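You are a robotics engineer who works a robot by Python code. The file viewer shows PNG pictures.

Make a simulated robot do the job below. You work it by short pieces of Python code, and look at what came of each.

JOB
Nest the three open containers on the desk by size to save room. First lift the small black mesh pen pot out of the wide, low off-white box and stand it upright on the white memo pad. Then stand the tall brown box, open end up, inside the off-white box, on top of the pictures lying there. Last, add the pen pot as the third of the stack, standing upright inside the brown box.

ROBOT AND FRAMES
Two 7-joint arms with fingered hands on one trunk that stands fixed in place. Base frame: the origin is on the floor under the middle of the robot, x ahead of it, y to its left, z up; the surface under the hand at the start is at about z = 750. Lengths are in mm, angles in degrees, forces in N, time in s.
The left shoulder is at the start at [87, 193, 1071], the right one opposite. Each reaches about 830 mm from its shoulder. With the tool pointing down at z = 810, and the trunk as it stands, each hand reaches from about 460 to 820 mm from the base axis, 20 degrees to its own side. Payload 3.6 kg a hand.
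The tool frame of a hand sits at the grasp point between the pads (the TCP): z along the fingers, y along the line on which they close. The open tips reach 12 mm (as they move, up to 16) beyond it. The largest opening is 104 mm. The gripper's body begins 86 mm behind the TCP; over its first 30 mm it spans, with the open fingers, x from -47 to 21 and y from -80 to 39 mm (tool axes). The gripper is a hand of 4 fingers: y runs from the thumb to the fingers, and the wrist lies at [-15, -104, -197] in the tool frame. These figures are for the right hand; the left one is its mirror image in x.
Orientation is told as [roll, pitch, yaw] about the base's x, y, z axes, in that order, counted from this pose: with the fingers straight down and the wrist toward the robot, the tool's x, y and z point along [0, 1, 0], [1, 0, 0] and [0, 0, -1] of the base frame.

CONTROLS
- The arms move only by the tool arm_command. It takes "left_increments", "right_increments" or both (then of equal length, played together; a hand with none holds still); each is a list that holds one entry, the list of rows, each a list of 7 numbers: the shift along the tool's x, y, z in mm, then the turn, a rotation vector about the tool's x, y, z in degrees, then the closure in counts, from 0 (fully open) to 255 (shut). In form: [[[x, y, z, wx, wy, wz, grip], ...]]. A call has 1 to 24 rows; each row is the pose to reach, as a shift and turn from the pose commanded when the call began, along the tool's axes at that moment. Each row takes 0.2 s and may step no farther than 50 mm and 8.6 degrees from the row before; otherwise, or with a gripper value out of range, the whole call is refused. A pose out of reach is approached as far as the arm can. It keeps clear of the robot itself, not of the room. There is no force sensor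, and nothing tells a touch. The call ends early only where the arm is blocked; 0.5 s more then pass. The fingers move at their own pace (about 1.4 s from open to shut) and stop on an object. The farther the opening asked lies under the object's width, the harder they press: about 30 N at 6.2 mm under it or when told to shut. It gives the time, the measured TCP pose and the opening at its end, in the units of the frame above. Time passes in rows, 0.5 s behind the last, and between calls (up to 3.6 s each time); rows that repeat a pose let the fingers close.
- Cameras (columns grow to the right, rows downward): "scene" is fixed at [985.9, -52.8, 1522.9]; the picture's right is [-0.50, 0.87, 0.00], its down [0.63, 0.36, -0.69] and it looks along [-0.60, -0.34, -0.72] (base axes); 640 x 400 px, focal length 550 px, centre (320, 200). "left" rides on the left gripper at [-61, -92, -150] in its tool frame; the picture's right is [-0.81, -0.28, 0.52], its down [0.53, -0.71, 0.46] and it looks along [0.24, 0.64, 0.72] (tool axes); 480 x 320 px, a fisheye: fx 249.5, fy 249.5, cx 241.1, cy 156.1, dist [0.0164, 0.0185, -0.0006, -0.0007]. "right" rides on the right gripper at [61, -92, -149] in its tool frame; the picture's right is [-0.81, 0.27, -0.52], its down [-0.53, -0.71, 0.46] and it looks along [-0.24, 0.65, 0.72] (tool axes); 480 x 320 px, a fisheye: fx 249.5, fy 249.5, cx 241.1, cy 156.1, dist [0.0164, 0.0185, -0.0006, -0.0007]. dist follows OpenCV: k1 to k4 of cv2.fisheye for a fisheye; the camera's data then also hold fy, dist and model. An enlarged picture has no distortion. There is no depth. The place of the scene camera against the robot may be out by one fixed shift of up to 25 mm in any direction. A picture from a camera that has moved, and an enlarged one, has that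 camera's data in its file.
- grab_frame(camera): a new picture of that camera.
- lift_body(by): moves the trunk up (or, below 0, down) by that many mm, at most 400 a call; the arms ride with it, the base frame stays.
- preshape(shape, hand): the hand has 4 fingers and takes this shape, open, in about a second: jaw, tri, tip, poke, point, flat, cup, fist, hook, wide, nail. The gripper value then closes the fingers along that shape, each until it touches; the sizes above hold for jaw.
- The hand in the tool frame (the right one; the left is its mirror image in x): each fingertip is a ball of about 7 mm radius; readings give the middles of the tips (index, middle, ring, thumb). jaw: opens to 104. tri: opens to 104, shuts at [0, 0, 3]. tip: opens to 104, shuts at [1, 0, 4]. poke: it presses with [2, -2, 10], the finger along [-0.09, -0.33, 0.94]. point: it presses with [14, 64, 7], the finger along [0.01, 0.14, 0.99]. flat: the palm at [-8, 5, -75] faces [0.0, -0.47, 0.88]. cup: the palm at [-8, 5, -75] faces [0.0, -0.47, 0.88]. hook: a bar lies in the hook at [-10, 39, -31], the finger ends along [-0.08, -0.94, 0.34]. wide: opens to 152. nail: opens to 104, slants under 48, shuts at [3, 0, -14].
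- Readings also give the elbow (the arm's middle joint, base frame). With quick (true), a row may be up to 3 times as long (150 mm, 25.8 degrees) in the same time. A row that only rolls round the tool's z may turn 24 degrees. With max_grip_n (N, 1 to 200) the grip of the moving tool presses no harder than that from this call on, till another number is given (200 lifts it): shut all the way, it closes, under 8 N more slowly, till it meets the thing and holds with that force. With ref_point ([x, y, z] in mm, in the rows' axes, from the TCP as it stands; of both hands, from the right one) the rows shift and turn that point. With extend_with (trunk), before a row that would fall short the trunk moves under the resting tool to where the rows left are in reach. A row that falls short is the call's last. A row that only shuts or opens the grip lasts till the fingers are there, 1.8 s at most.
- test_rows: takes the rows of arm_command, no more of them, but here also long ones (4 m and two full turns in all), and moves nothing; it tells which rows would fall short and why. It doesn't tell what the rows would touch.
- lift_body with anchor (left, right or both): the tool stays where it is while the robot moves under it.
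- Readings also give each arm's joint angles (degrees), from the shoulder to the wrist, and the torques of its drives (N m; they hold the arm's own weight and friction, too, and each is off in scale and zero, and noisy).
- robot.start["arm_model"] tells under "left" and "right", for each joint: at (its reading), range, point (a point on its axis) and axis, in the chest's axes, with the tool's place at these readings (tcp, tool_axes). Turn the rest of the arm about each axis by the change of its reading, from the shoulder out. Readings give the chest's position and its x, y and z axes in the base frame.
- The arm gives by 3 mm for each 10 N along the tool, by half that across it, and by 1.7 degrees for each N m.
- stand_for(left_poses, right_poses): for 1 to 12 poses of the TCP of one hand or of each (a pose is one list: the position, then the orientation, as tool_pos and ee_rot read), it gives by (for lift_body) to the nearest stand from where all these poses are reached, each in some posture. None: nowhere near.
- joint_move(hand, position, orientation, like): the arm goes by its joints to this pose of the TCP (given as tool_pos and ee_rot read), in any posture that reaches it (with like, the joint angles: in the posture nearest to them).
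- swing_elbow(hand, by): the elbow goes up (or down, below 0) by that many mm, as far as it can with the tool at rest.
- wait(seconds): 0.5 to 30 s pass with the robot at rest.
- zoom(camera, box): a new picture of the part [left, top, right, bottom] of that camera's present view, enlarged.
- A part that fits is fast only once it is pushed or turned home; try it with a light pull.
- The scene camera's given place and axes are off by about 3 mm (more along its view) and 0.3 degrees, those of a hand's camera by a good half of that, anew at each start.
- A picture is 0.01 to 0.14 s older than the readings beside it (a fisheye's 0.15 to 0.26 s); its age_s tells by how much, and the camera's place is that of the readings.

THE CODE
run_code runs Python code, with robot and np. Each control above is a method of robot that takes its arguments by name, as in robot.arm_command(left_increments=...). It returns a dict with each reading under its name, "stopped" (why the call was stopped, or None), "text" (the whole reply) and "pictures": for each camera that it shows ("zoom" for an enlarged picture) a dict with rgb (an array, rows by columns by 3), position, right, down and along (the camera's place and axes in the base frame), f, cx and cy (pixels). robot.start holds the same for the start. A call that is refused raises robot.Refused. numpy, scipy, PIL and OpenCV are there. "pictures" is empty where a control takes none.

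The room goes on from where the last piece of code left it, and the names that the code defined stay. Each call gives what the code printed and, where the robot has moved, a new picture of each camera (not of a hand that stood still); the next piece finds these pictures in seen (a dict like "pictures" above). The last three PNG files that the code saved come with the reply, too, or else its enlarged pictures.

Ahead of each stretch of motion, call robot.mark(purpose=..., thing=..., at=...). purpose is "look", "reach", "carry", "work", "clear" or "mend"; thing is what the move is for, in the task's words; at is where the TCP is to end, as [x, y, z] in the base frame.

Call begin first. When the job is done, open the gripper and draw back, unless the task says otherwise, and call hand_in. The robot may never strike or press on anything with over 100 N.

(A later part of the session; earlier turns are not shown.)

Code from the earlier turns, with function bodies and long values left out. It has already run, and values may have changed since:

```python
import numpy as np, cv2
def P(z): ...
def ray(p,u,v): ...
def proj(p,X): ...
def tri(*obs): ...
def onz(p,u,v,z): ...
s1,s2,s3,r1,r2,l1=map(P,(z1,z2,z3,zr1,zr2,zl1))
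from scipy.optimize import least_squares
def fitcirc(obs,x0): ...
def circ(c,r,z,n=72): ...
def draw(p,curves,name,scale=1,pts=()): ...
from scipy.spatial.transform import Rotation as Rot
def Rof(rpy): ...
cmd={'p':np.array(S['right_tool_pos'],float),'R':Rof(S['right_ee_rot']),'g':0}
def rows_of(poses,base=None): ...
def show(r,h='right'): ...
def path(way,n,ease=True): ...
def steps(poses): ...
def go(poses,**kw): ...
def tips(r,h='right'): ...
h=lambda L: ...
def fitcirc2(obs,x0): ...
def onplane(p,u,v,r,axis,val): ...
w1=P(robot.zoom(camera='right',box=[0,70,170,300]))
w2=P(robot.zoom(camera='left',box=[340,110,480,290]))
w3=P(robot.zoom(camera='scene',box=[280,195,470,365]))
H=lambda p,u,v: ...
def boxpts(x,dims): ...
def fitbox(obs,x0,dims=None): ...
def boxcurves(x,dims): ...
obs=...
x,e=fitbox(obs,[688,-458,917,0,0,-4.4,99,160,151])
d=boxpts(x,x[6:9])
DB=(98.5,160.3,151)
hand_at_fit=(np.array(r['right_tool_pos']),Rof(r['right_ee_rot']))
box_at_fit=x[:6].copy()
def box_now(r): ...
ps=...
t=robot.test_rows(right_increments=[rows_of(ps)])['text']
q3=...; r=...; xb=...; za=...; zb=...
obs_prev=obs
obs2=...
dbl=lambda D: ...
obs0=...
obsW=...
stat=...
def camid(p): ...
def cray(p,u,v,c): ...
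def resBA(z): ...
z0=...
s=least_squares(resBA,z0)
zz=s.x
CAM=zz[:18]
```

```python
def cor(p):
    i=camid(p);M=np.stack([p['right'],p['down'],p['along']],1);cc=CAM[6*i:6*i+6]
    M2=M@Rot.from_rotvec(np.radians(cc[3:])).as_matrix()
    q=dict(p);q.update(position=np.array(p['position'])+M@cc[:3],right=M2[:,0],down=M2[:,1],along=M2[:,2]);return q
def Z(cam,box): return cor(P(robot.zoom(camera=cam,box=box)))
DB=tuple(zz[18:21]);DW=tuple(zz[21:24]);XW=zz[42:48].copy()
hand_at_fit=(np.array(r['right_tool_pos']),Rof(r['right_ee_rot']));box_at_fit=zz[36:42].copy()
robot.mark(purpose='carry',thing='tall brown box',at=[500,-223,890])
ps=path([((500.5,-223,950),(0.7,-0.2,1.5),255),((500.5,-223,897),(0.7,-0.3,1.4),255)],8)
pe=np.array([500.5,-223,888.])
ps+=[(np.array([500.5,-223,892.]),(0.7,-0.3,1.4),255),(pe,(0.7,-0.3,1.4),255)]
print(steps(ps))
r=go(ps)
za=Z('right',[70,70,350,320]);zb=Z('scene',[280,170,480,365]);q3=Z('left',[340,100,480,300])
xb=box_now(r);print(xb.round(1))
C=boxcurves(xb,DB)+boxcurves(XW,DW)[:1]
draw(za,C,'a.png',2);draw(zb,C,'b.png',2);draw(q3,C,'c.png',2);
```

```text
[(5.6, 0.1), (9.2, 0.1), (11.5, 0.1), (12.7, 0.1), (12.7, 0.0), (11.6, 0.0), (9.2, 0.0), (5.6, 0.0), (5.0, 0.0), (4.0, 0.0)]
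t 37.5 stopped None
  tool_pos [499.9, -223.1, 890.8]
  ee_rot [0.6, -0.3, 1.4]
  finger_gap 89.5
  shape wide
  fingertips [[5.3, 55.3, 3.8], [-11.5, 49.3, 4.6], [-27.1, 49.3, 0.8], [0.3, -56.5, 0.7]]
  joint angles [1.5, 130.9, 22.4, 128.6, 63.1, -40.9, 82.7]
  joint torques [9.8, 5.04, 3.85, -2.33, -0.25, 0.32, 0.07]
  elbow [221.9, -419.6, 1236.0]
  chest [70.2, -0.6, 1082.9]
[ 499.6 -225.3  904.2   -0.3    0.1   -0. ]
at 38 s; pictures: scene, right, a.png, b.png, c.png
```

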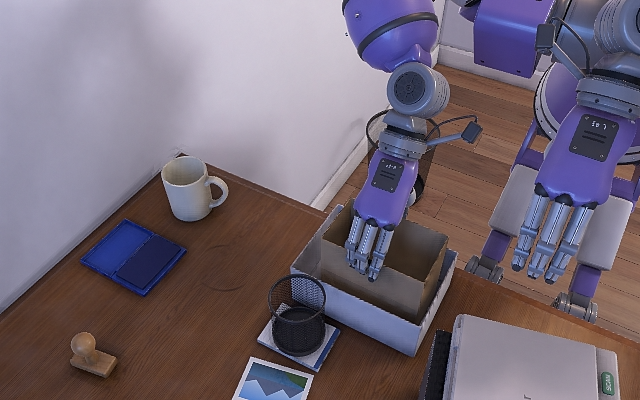

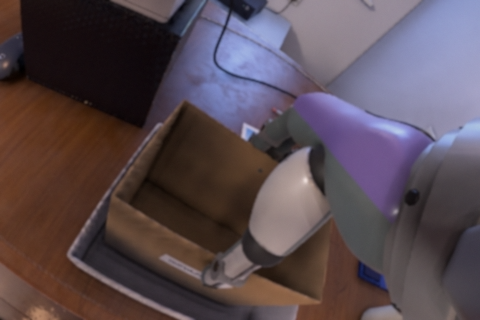

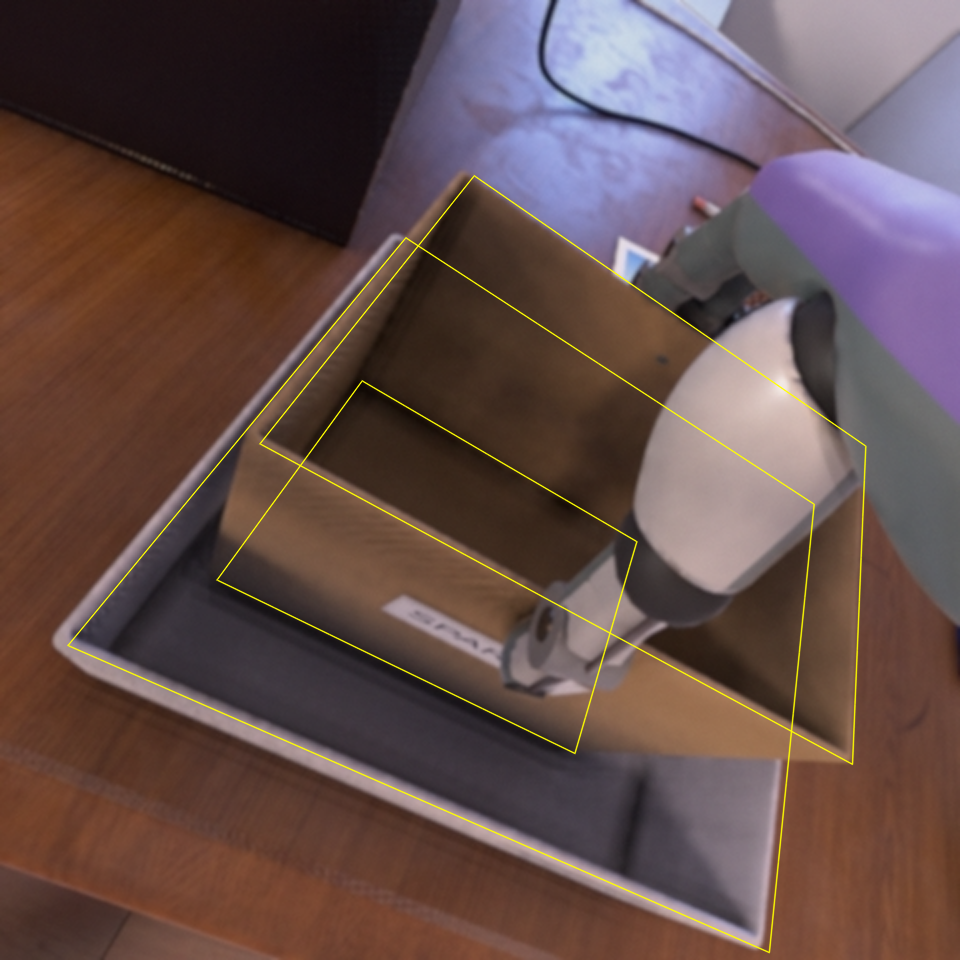

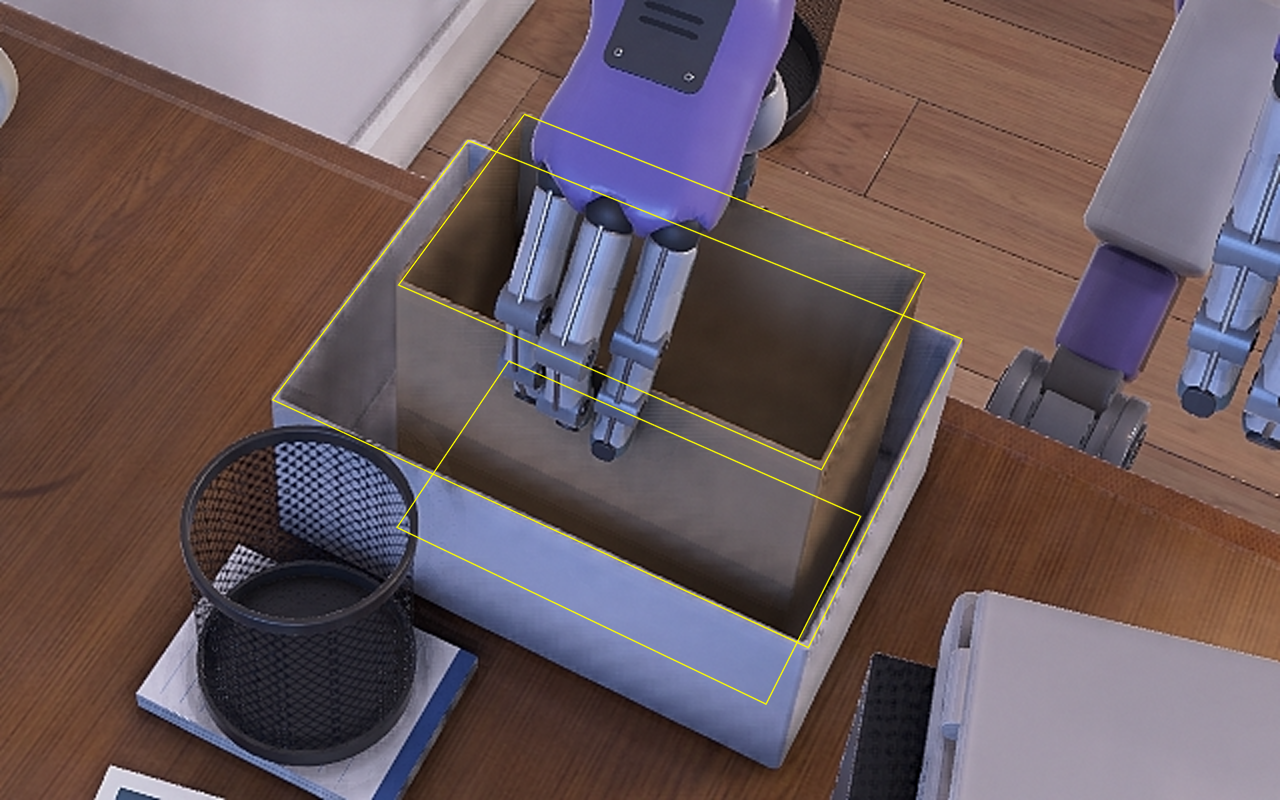

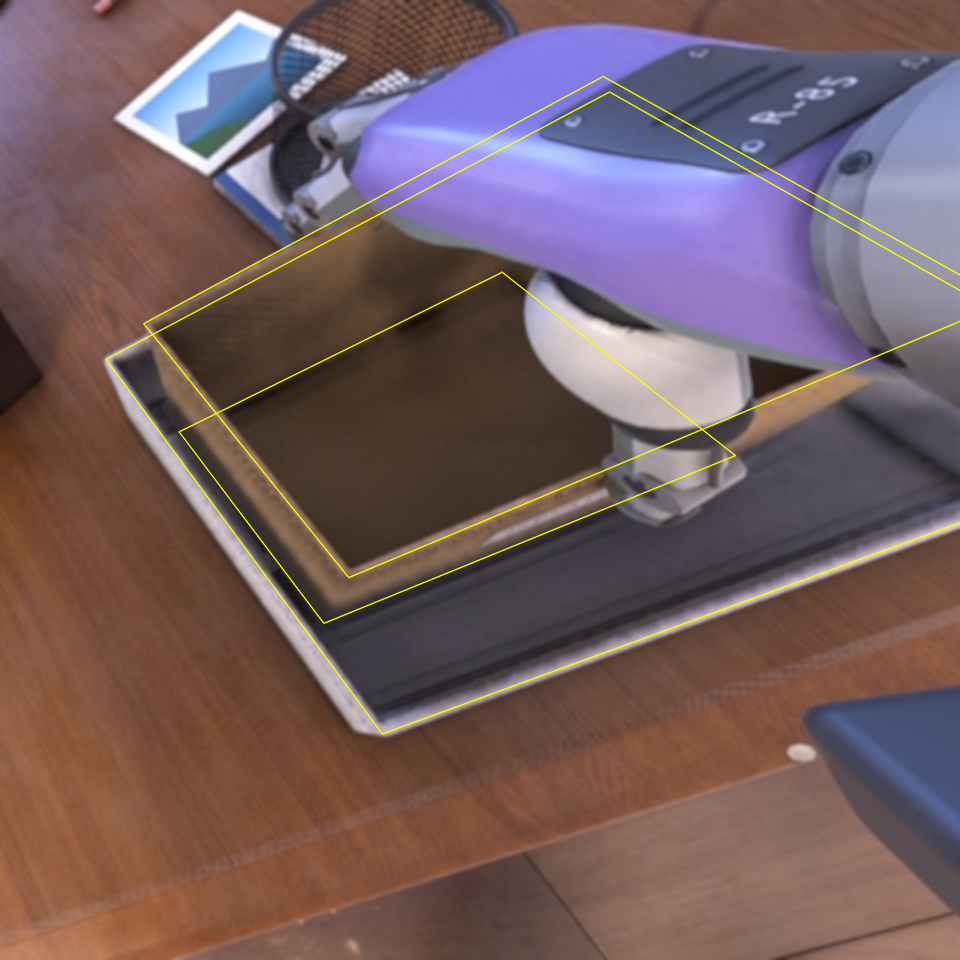

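```python
robot.mark(purpose='clear',thing='tall brown box',at=[510,-230,945])
rp0=(0.7,-0.3,1.4)
ps=[(pe,rp0,45)]
save=dict(cmd);cmd.update(g=45)
ps+=path([((500.5,-223,922),(0.3,-0.1,1.4),45),((510,-230,945),(0,0,7),45)],5)
cmd.update(save)
print(steps(ps))
r=go(ps)
za=Z('right',[70,90,340,320]);zb=Z('scene',[250,185,470,365]);q3=Z('left',[340,100,480,300])
C=boxcurves(xb,DB)[:1]+[circ((620.5,-298.5),40,858),circ((620.5,-298.5),40,761)]
draw(za,C,'a.png',2);draw(zb,C,'b.png',2);draw(q3,C,'c.png',2);
```

```text
[(0.0, 0.0), (8.6, 0.1), (13.9, 0.2), (15.0, 0.3), (13.8, 2.9), (8.8, 2.5)]
t 40.4 stopped None
  tool_pos [508.8, -228.8, 946.4]
  ee_rot [-0.1, -0.2, 7.2]
  finger_gap 125.5
  shape wide
  fingertips [[6.1, 69.1, -3.2], [-11.4, 70.2, -1.6], [-28.1, 69.5, -5.6], [0.0, -70.0, -5.4]]
  joint angles [10.6, 131.0, 21.5, 123.8, 83.5, -38.4, 59.2]
  joint torques [10.65, 5.95, 4.8, -3.74, -0.36, 0.35, 0.07]
  elbow [197.8, -420.0, 1257.1]
  chest [70.7, -0.6, 1082.8]
at 40 s; pictures: scene, right, a.png, b.png, c.png
```

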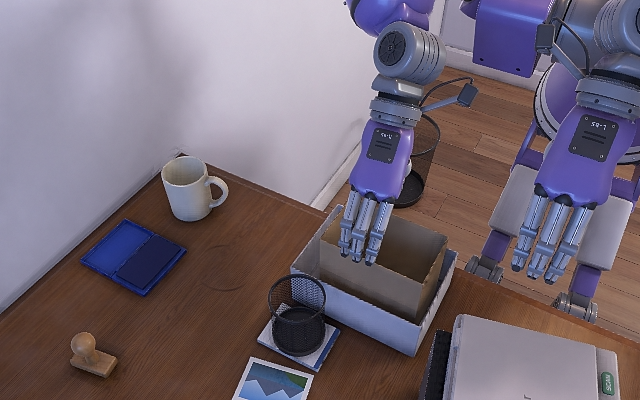

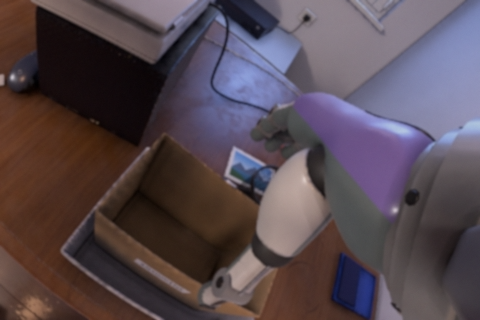

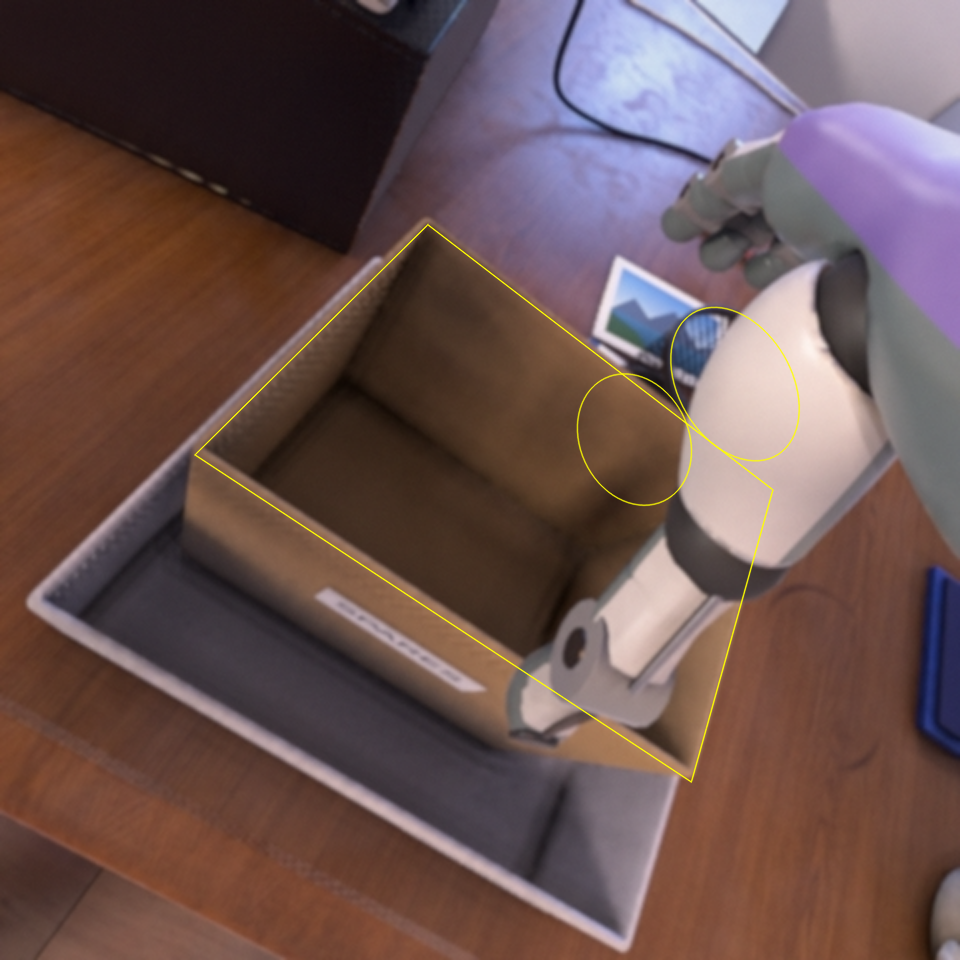

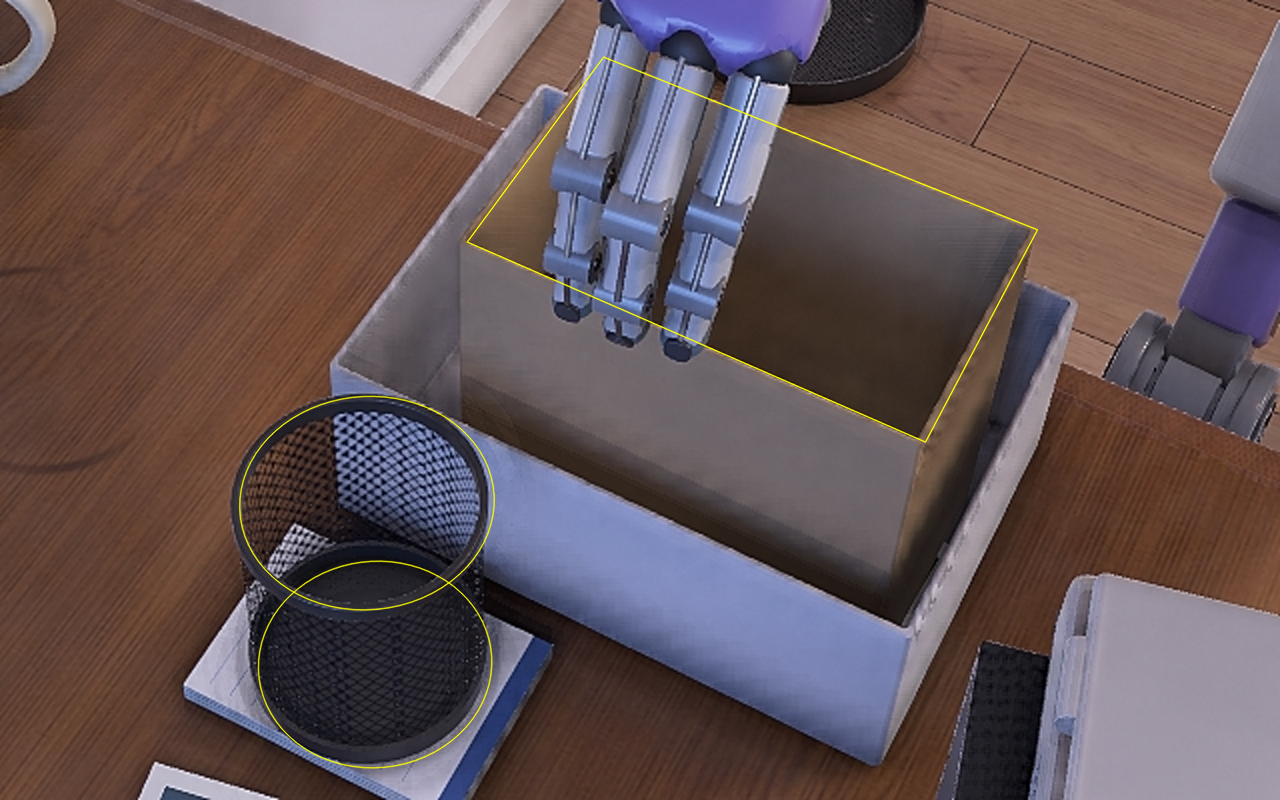

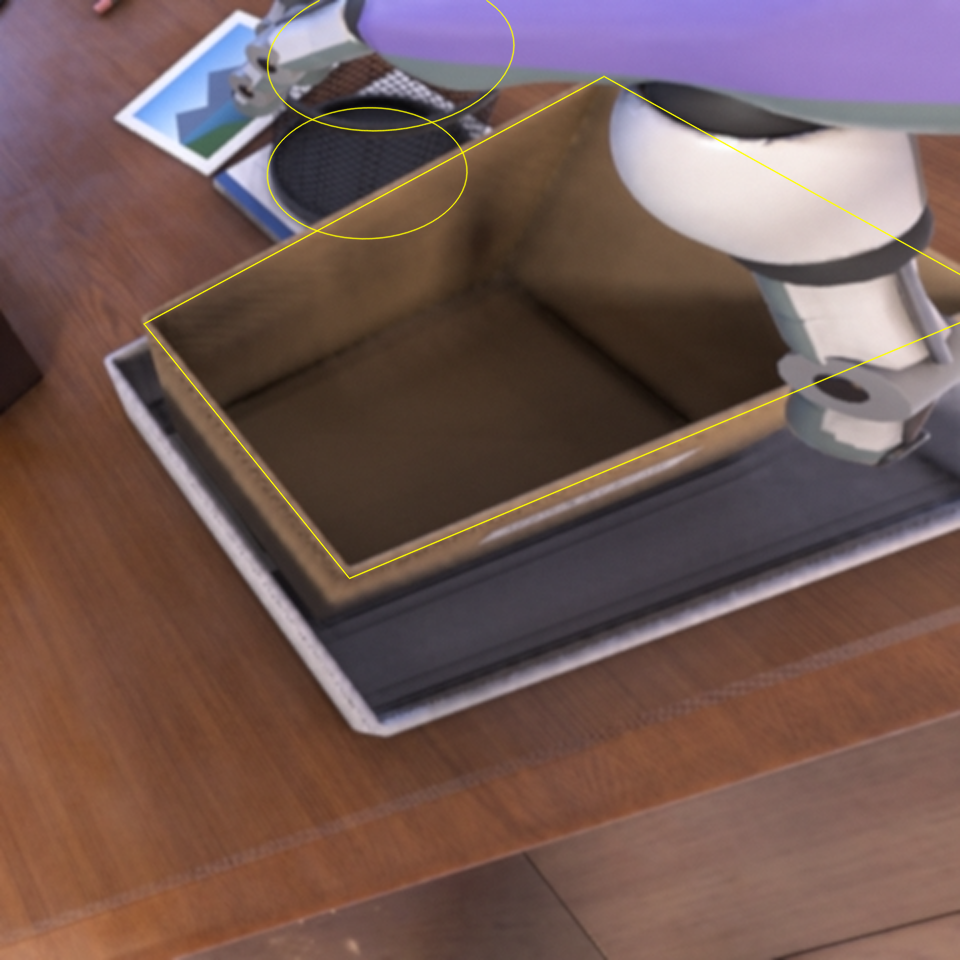

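```python
obs=[(zb,{'tn+':(1036,229),'tf+':(922,442),'tf-':(461,240)}),(q3,{'tf+':(144,320),'tn+':(347,575),'tf-':(603,73)}),(za,{'tf+':(426,218),'tn+':(192,450),'tn-':(690,779),'bn+':(183,553)})]
XB,e=fitbox(obs,xb,DB);print('brown',XB.round(1),e)
print('pot top',fitcirc([(zb,h([(231,500),(360,395),(490,500),(360,610),(272,425),(455,425)]))],[620,-300,858,40]))
print([onz(zb,u/2,v/2,857) for u,v in [(231,500),(490,500),(360,395),(360,610)]])
plan=[((620,-300.5,915),(0,0,70),0),((620,-300.5,845),(0,0,70),0),((620,-300.5,1015),(0,0,78),0),((500,-229,1015),(0,0,96),0),((500,-229,930),(0,0,96),0),((500,-229,843),(0,0,96),0)]
print(robot.test_rows(right_increments=[rows_of(plan)])['text'])
robot.mark(purpose='reach',thing='black mesh pen pot',at=[620,-300.5,846])
r=robot.preshape(shape='tri',hand='right');show(r);cmd['g']=0
ps=path([((580,-275,945),(0,0,46),0),((617,-299,918),(0,0,67),0),((619.5,-300.5,890),(0,0,70),0),((619.5,-300.5,844.5),(0,0,70),0)],16)
print(np.array([[*p[0],p[1][2]] for p in ps]).round());print(steps(ps))
r=go(ps)
za=Z('right',[140,120,310,290]);zb=Z('scene',[250,250,370,370]);q3=Z('left',[370,80,470,180])
T=tips(r);print(T)
C=[circ((620,-300.5),40,857),circ((620,-300.5),40,761)]
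draw(za,C,'a.png',2,T);draw(zb,C,'b.png',2,T);draw(q3,C,'c.png',2,T);
```

```text
brown [ 500.1 -225.3  904.8   -0.2    0.    -0.1] [0.1 0.5 1.4 0.7 0.2 0.1 1.5 0.9 0.5 0.2]
pot top (array([ 988. ,  -55.2, 1502.6,    0. ]), array([ 0., -0.,  0., -0.,  0.,  0.]))
[array([ 641.5, -335.5,  857. ]), array([ 601.3, -264.5,  857. ]), array([ 586.5, -321.3,  857. ]), array([ 655.5, -279.6,  857. ])]
every row is in reach
right fingertips at the last pose, as now bent (base frame): [[487.0, -161.0, 848.0], [504.0, -158.0, 846.0], [521.0, -156.0, 850.0], [508.0, -299.0, 849.0]]
t 41.3 stopped None
  tool_pos [508.8, -229.0, 946.3]
  ee_rot [-0.1, -0.2, 7.1]
  finger_gap 100.4
  shape tri
  fingertips [[9.5, 59.5, 2.2], [-9.3, 59.0, 4.6], [-26.7, -6.7, -51.4], [0.5, -60.7, 2.1]]
  joint angles [10.6, 131.0, 21.5, 123.9, 83.4, -38.4, 59.4]
  joint torques [10.16, 6.44, 4.78, -4.12, -0.33, 0.46, 0.03]
  elbow [197.8, -420.0, 1257.1]
  chest [70.7, -0.6, 1082.8]
[[ 514. -233.  945.    9.]
 [ 520. -237.  945.   13.]
 [ 528. -241.  945.   17.]
 [ 537. -247.  945.   22.]
 [ 547. -254.  945.   27.]
 [ 558. -261.  945.   33.]
 [ 569. -268.  945.   40.]
 [ 580. -275.  945.   46.]
 [ 594. -284.  942.   53.]
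 [ 607. -292.  933.   60.]
 [ 616. -298.  922.   66.]
 [ 619. -300.  905.   69.]
 [ 620. -300.  884.   70.]
 [ 620. -300.  867.   70.]
 [ 620. -300.  854.   70.]
 [ 620. -300.  845.   70.]]
[(4.9, 2.3), (7.2, 3.3), (9.1, 4.2), (10.7, 5.0), (11.9, 5.6), (12.8, 6.0), (13.4, 6.3), (13.7, 6.5), (16.1, 7.1), (17.7, 7.0), (15.3, 5.4), (17.2, 3.3), (21.4, 1.0), (16.9, 0.0), (13.3, 0.0), (9.2, 0.0)]
t 45.0 stopped None
  tool_pos [620.2, -300.2, 844.4]
  ee_rot [0.2, 0.1, 69.8]
  finger_gap 99.7
  shape tri
  fingertips [[8.2, 59.3, 2.7], [-9.3, 59.0, 4.6], [-25.4, -7.0, -55.1], [0.5, -60.7, 2.1]]
  joint angles [-45.7, 132.6, 62.2, 56.9, 144.1, -64.3, -76.7]
  joint torques [16.47, 1.11, 4.74, -2.16, 0.44, 0.26, 0.04]
  elbow [315.1, -404.9, 1099.7]
  chest [69.6, -0.2, 1081.8]
[[ 632.97010112 -241.71714181  841.62514589]
 [ 649.28263349 -248.04229306  839.66459765]
 [ 641.83415166 -315.51626803  899.42313528]
 [ 598.76304357 -356.99469738  842.40770275]]
at 45 s; pictures: scene, right, a.png, b.png, c.png
```

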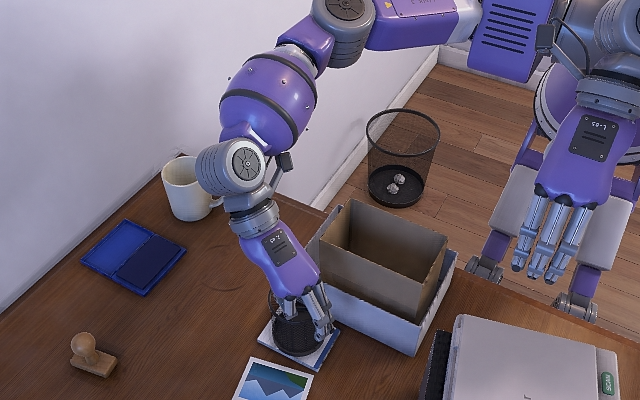

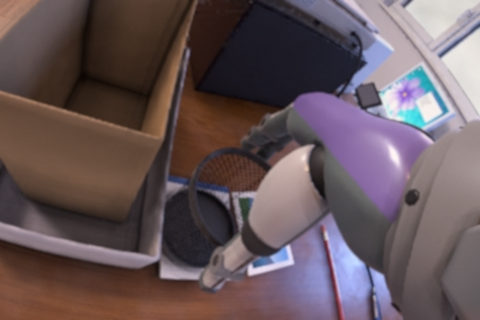

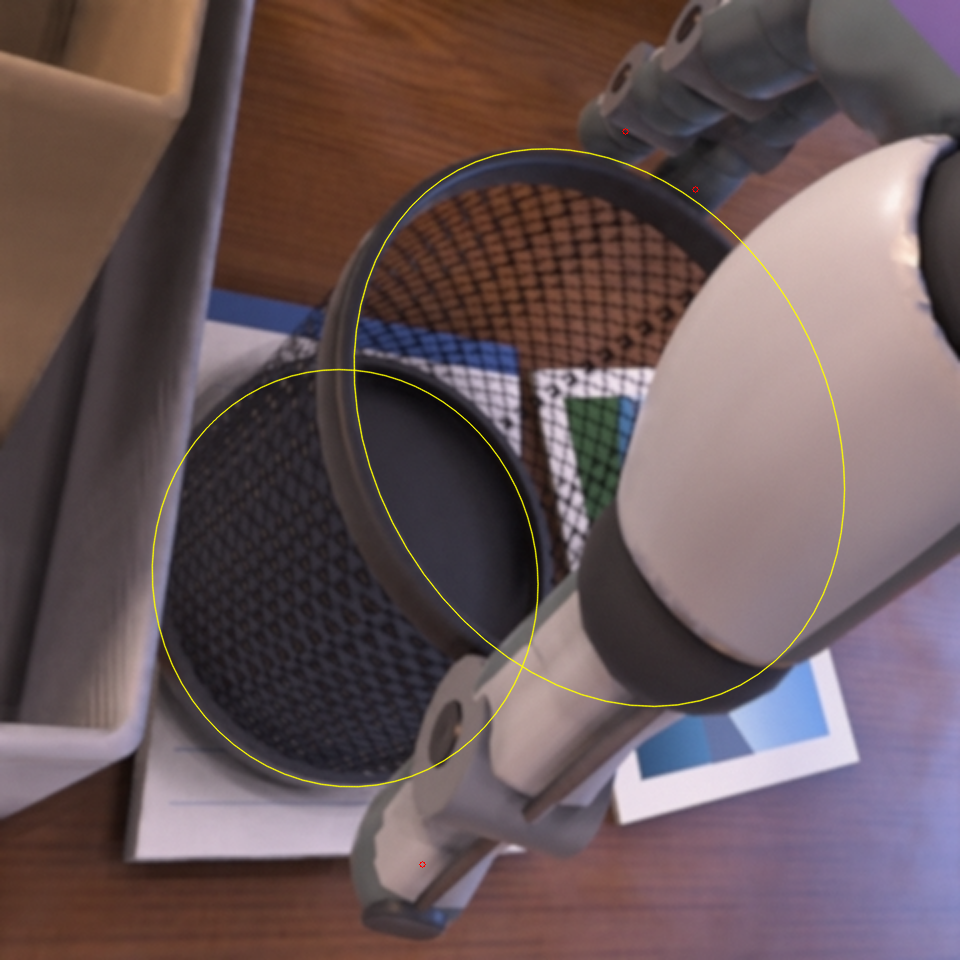

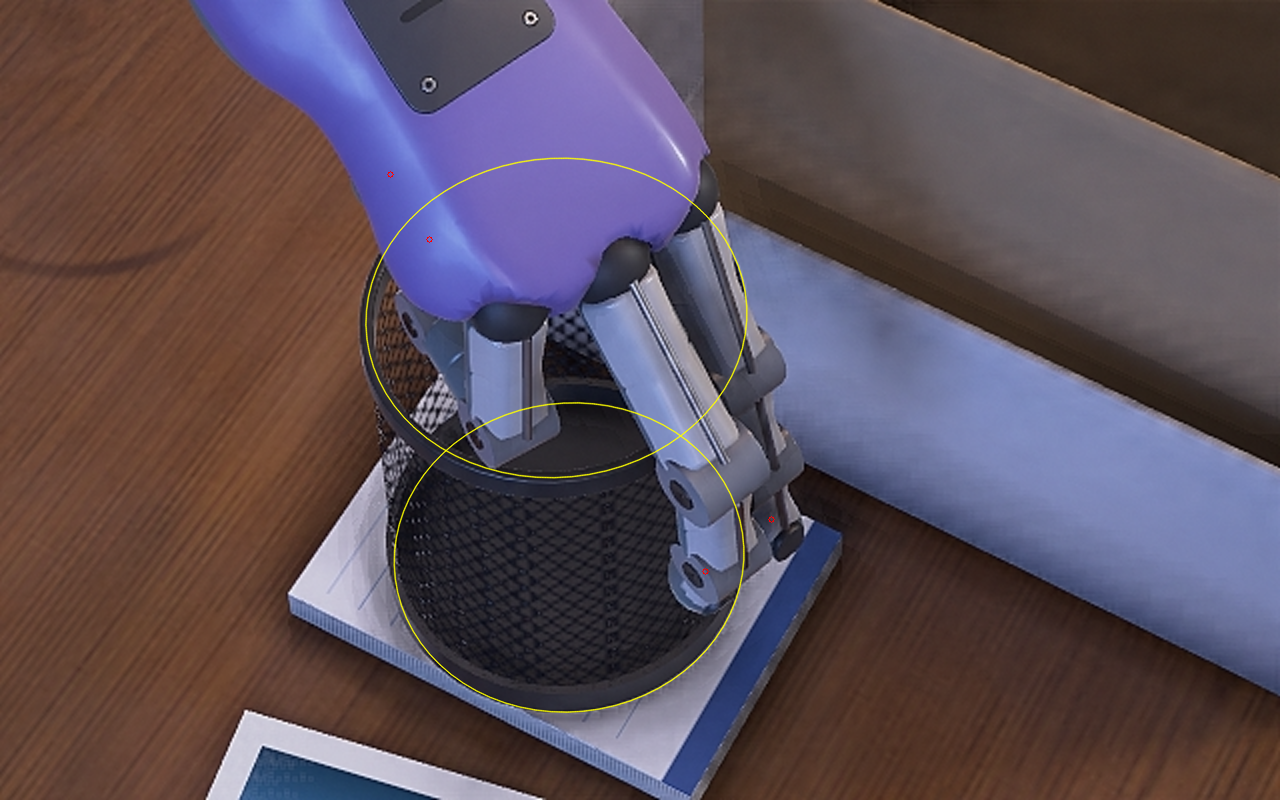

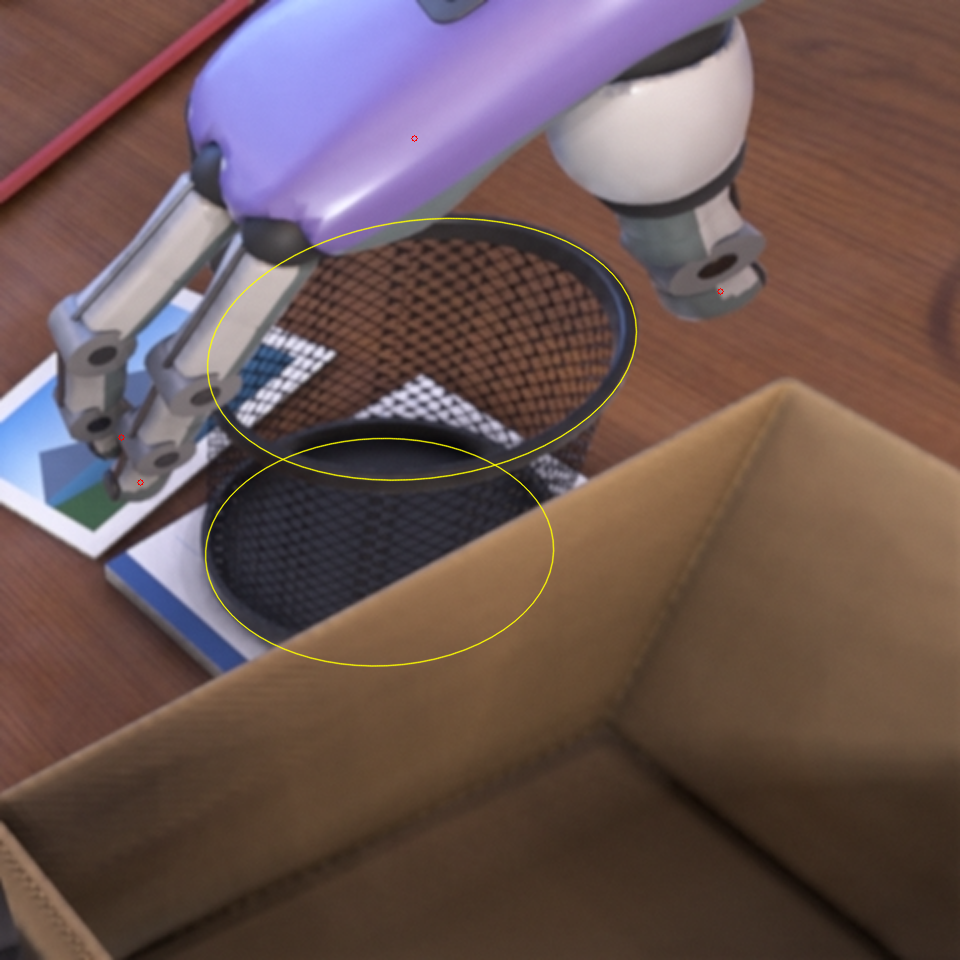

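```python
r=go([(cmd['p'],cmd['rpy'],255)],max_grip_n=12)
za=Z('right',[140,120,310,290]);zb=Z('scene',[250,250,370,370]);q3=Z('left',[370,80,470,180])
T=tips(r);print(T)
C=[circ((620,-300.5),40.5,857),circ((620,-300.5),40.5,761)]
draw(za,C,'a.png',2,T);draw(zb,C,'b.png',2,T);draw(q3,C,'c.png',2,T);
```

```text
t 46.7 stopped None
  tool_pos [619.8, -300.6, 843.9]
  ee_rot [0.2, 0.2, 69.8]
  finger_gap 74.4
  shape tri
  fingertips [[9.4, 42.5, 4.0], [-9.2, 42.3, 3.8], [-25.1, -7.1, -57.4], [-1.0, -46.1, 2.1]]
  joint angles [-45.7, 132.5, 62.2, 56.9, 144.1, -64.2, -76.7]
  joint torques [16.94, 1.64, 4.95, -2.65, 0.57, 0.16, 0.09]
  elbow [315.1, -404.9, 1099.7]
  chest [69.6, -0.3, 1081.8]
[[ 625.63541789 -257.47668121  839.78450798]
 [ 643.02304054 -264.08668462  839.92027795]
 [ 641.16154782 -315.8116255   901.23646941]
 [ 604.81092246 -344.21392059  841.95745399]]
at 47 s; pictures: scene, right, a.png, b.png, c.png
```

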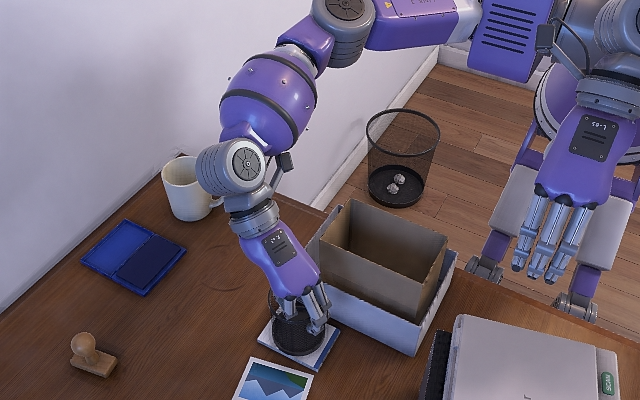

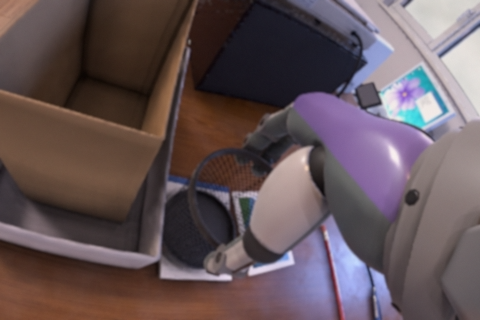

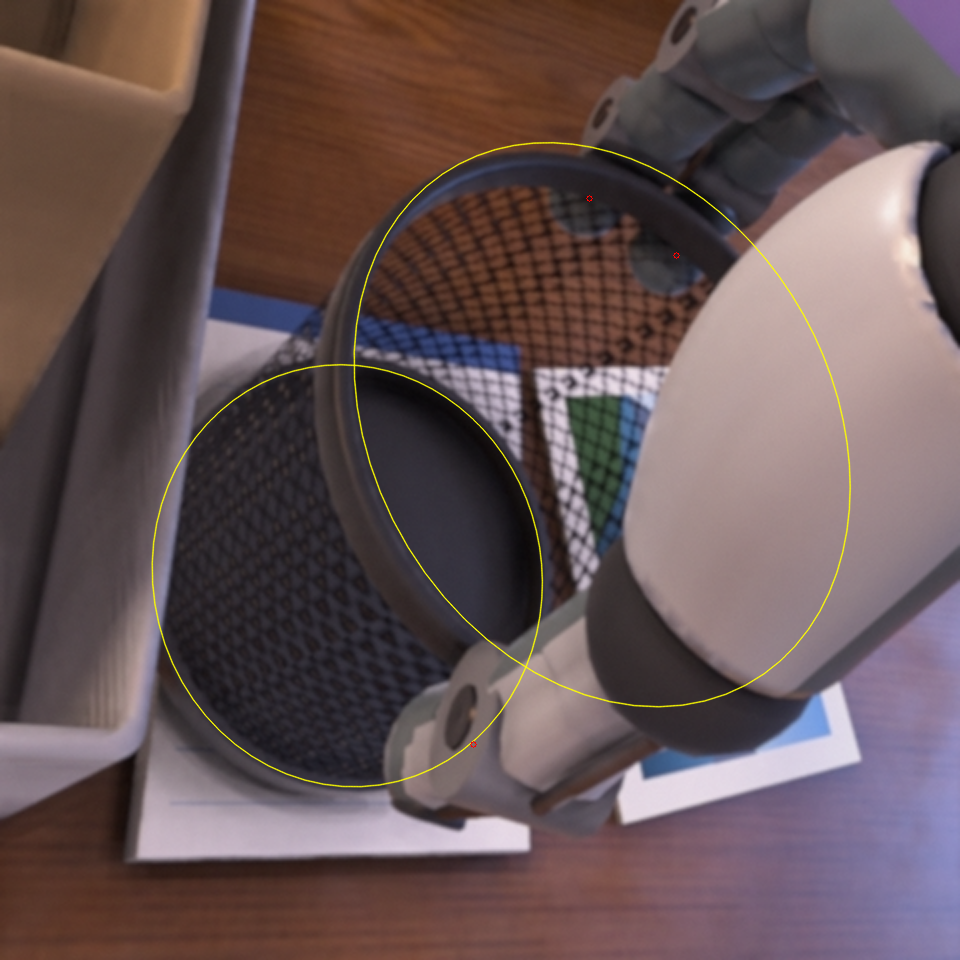

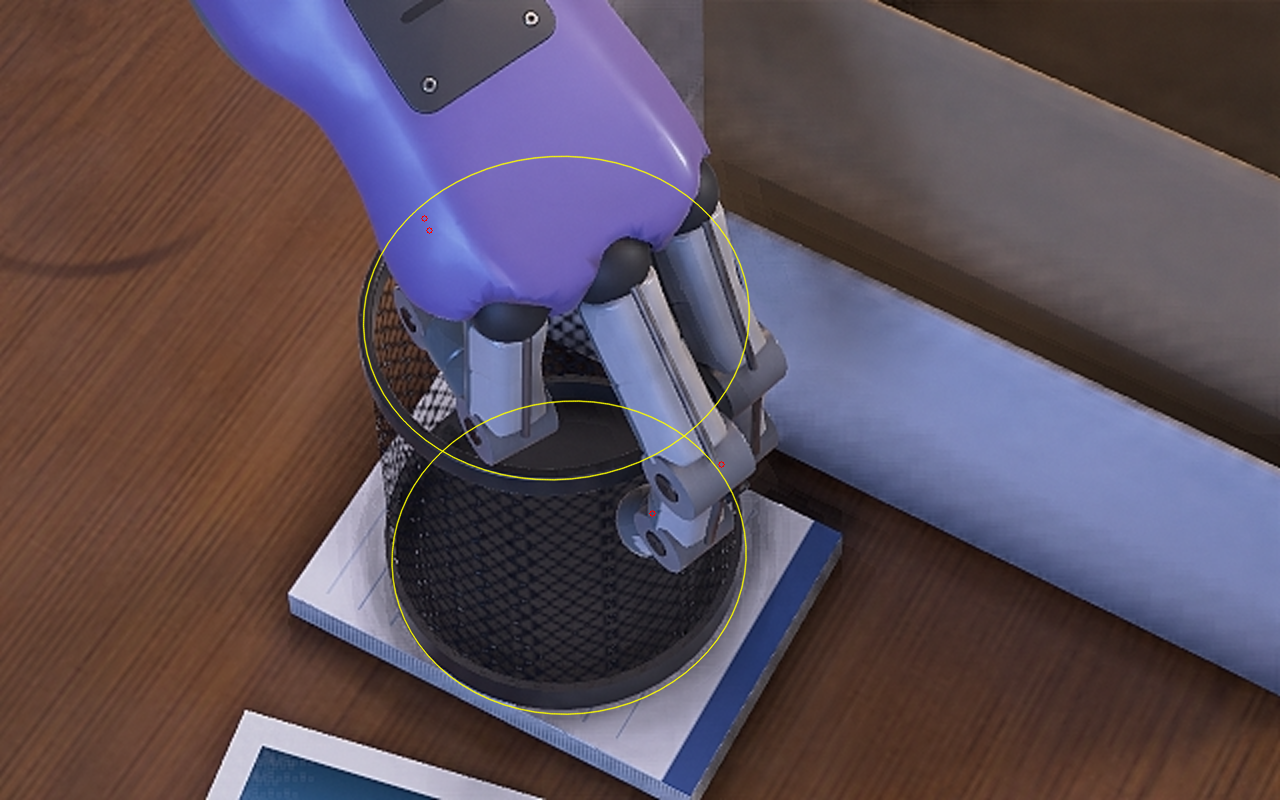

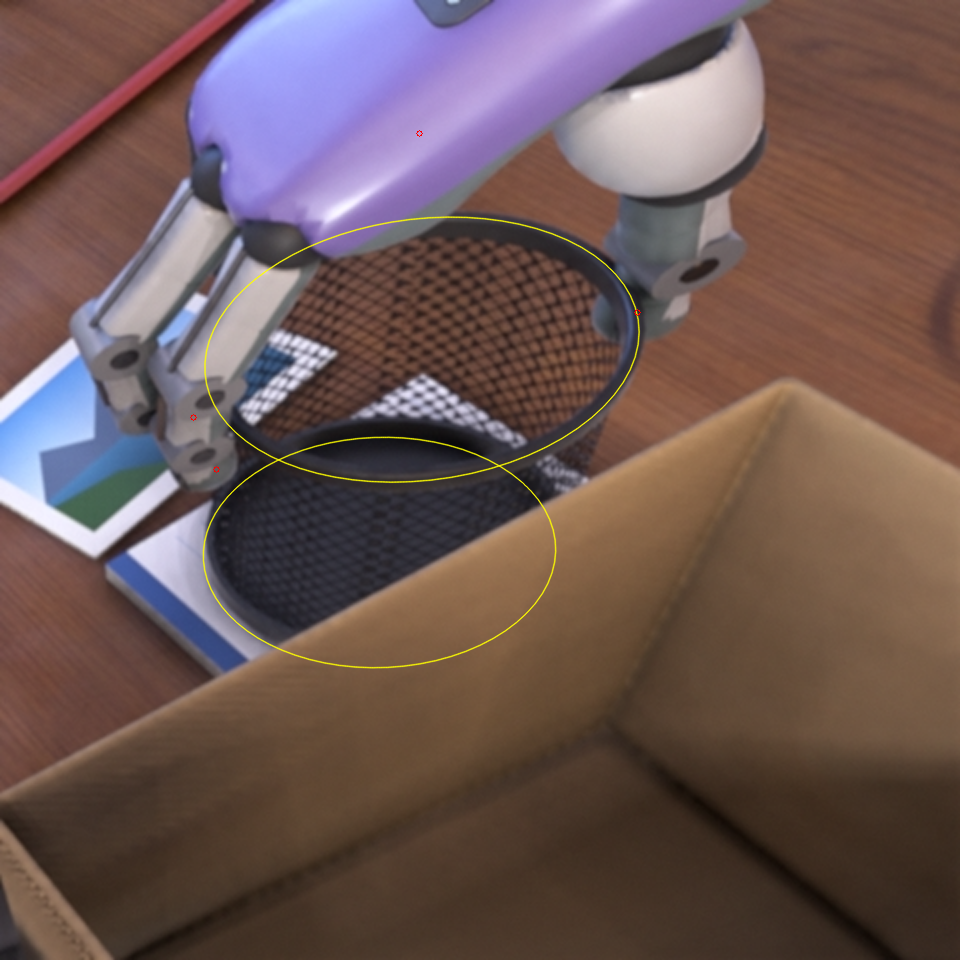

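```python
def tool_cam(p,r):
    R=Rof(r['right_ee_rot']);t=np.array(r['right_tool_pos']);q=dict(p)
    q.update(position=R.T@(p['position']-t),right=R.T@p['right'],down=R.T@p['down'],along=R.T@p['along']);return q
v70=tool_cam(zb,r);v70l=tool_cam(q3,r);v70r=tool_cam(za,r)
robot.mark(purpose='carry',thing='black mesh pen pot',at=[500,-229,843])
ps=path([((619.5,-300.5,900),(0,0,72),255),((608,-294,975),(0,0,78),255),((575,-274,1008),(0,0,84),255),((520,-241,1009),(0,0,93),255),((500,-229,996),(0,0,96),255)],19)
print(np.array([[*p[0],p[1][2]] for p in ps]).round());print(steps(ps))
t=robot.test_rows(right_increments=[rows_of(ps)])['text'];print(t)
if t.startswith('every row'):
    r=go(ps)
    za=Z('right',[90,100,320,320]);zb=Z('scene',[300,130,470,310]);q3=Z('left',[340,100,480,300])
    T=tips(r);t=np.array(r['right_tool_pos']);c=t+Rof(r['right_ee_rot'])@[0,-1.3,0]
    C=[circ(c,40.5,t[2]+13),circ(c,40.5,t[2]-83)]+boxcurves(XB,DB)[:1]
    draw(za,C,'a.png',2,T);draw(zb,C,'b.png',2,T);draw(q3,C,'c.png',2,T);
```

```text
[[ 620. -300.  851.   70.]
 [ 620. -300.  860.   70.]
 [ 620. -300.  872.   71.]
 [ 620. -300.  885.   71.]
 [ 619. -300.  900.   72.]
 [ 619. -300.  917.   73.]
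 [ 617. -299.  936.   74.]
 [ 613. -297.  954.   76.]
 [ 609. -295.  971.   78.]
 [ 602. -290.  987.   80.]
 [ 588. -282. 1002.   82.]
 [ 574. -274. 1008.   84.]
 [ 560. -265. 1009.   87.]
 [ 545. -256. 1009.   89.]
 [ 532. -248. 1009.   91.]
 [ 520. -241. 1009.   93.]
 [ 511. -236. 1006.   94.]
 [ 505. -232. 1000.   95.]
 [ 500. -229.  996.   96.]]
[(6.5, 0.1), (9.1, 0.2), (11.5, 0.4), (13.4, 0.5), (15.1, 0.7), (17.0, 1.0), (18.7, 1.3), (19.1, 1.6), (17.7, 1.8), (18.0, 2.0), (21.4, 2.3), (17.8, 2.3), (16.8, 2.4), (17.2, 2.4), (15.8, 2.2), (13.2, 1.8), (10.8, 1.3), (9.6, 1.0), (6.9, 0.7)]
every row is in reach
right fingertips at the last pose, as now bent (base frame): [[487.0, -188.0, 993.0], [505.0, -186.0, 993.0], [526.0, -233.0, 1054.0], [505.0, -275.0, 994.0]]
t 51.0 stopped None
  tool_pos [499.9, -230.5, 996.1]
  ee_rot [-0.3, 0.1, 96.0]
  finger_gap 73.0
  shape tri
  fingertips [[9.4, 42.5, 4.0], [-9.2, 42.3, 3.8], [-25.2, -5.1, -65.4], [0.4, -45.7, 2.5]]
  joint angles [-26.7, 122.9, 69.6, 87.0, 139.5, -81.4, -69.3]
  joint torques [13.66, 4.63, 6.37, -2.48, 0.63, 0.37, 0.13]
  elbow [257.7, -440.4, 1158.7]
  chest [69.0, -0.1, 1085.0]
at 51 s; pictures: scene, right, a.png, b.png, c.png
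```

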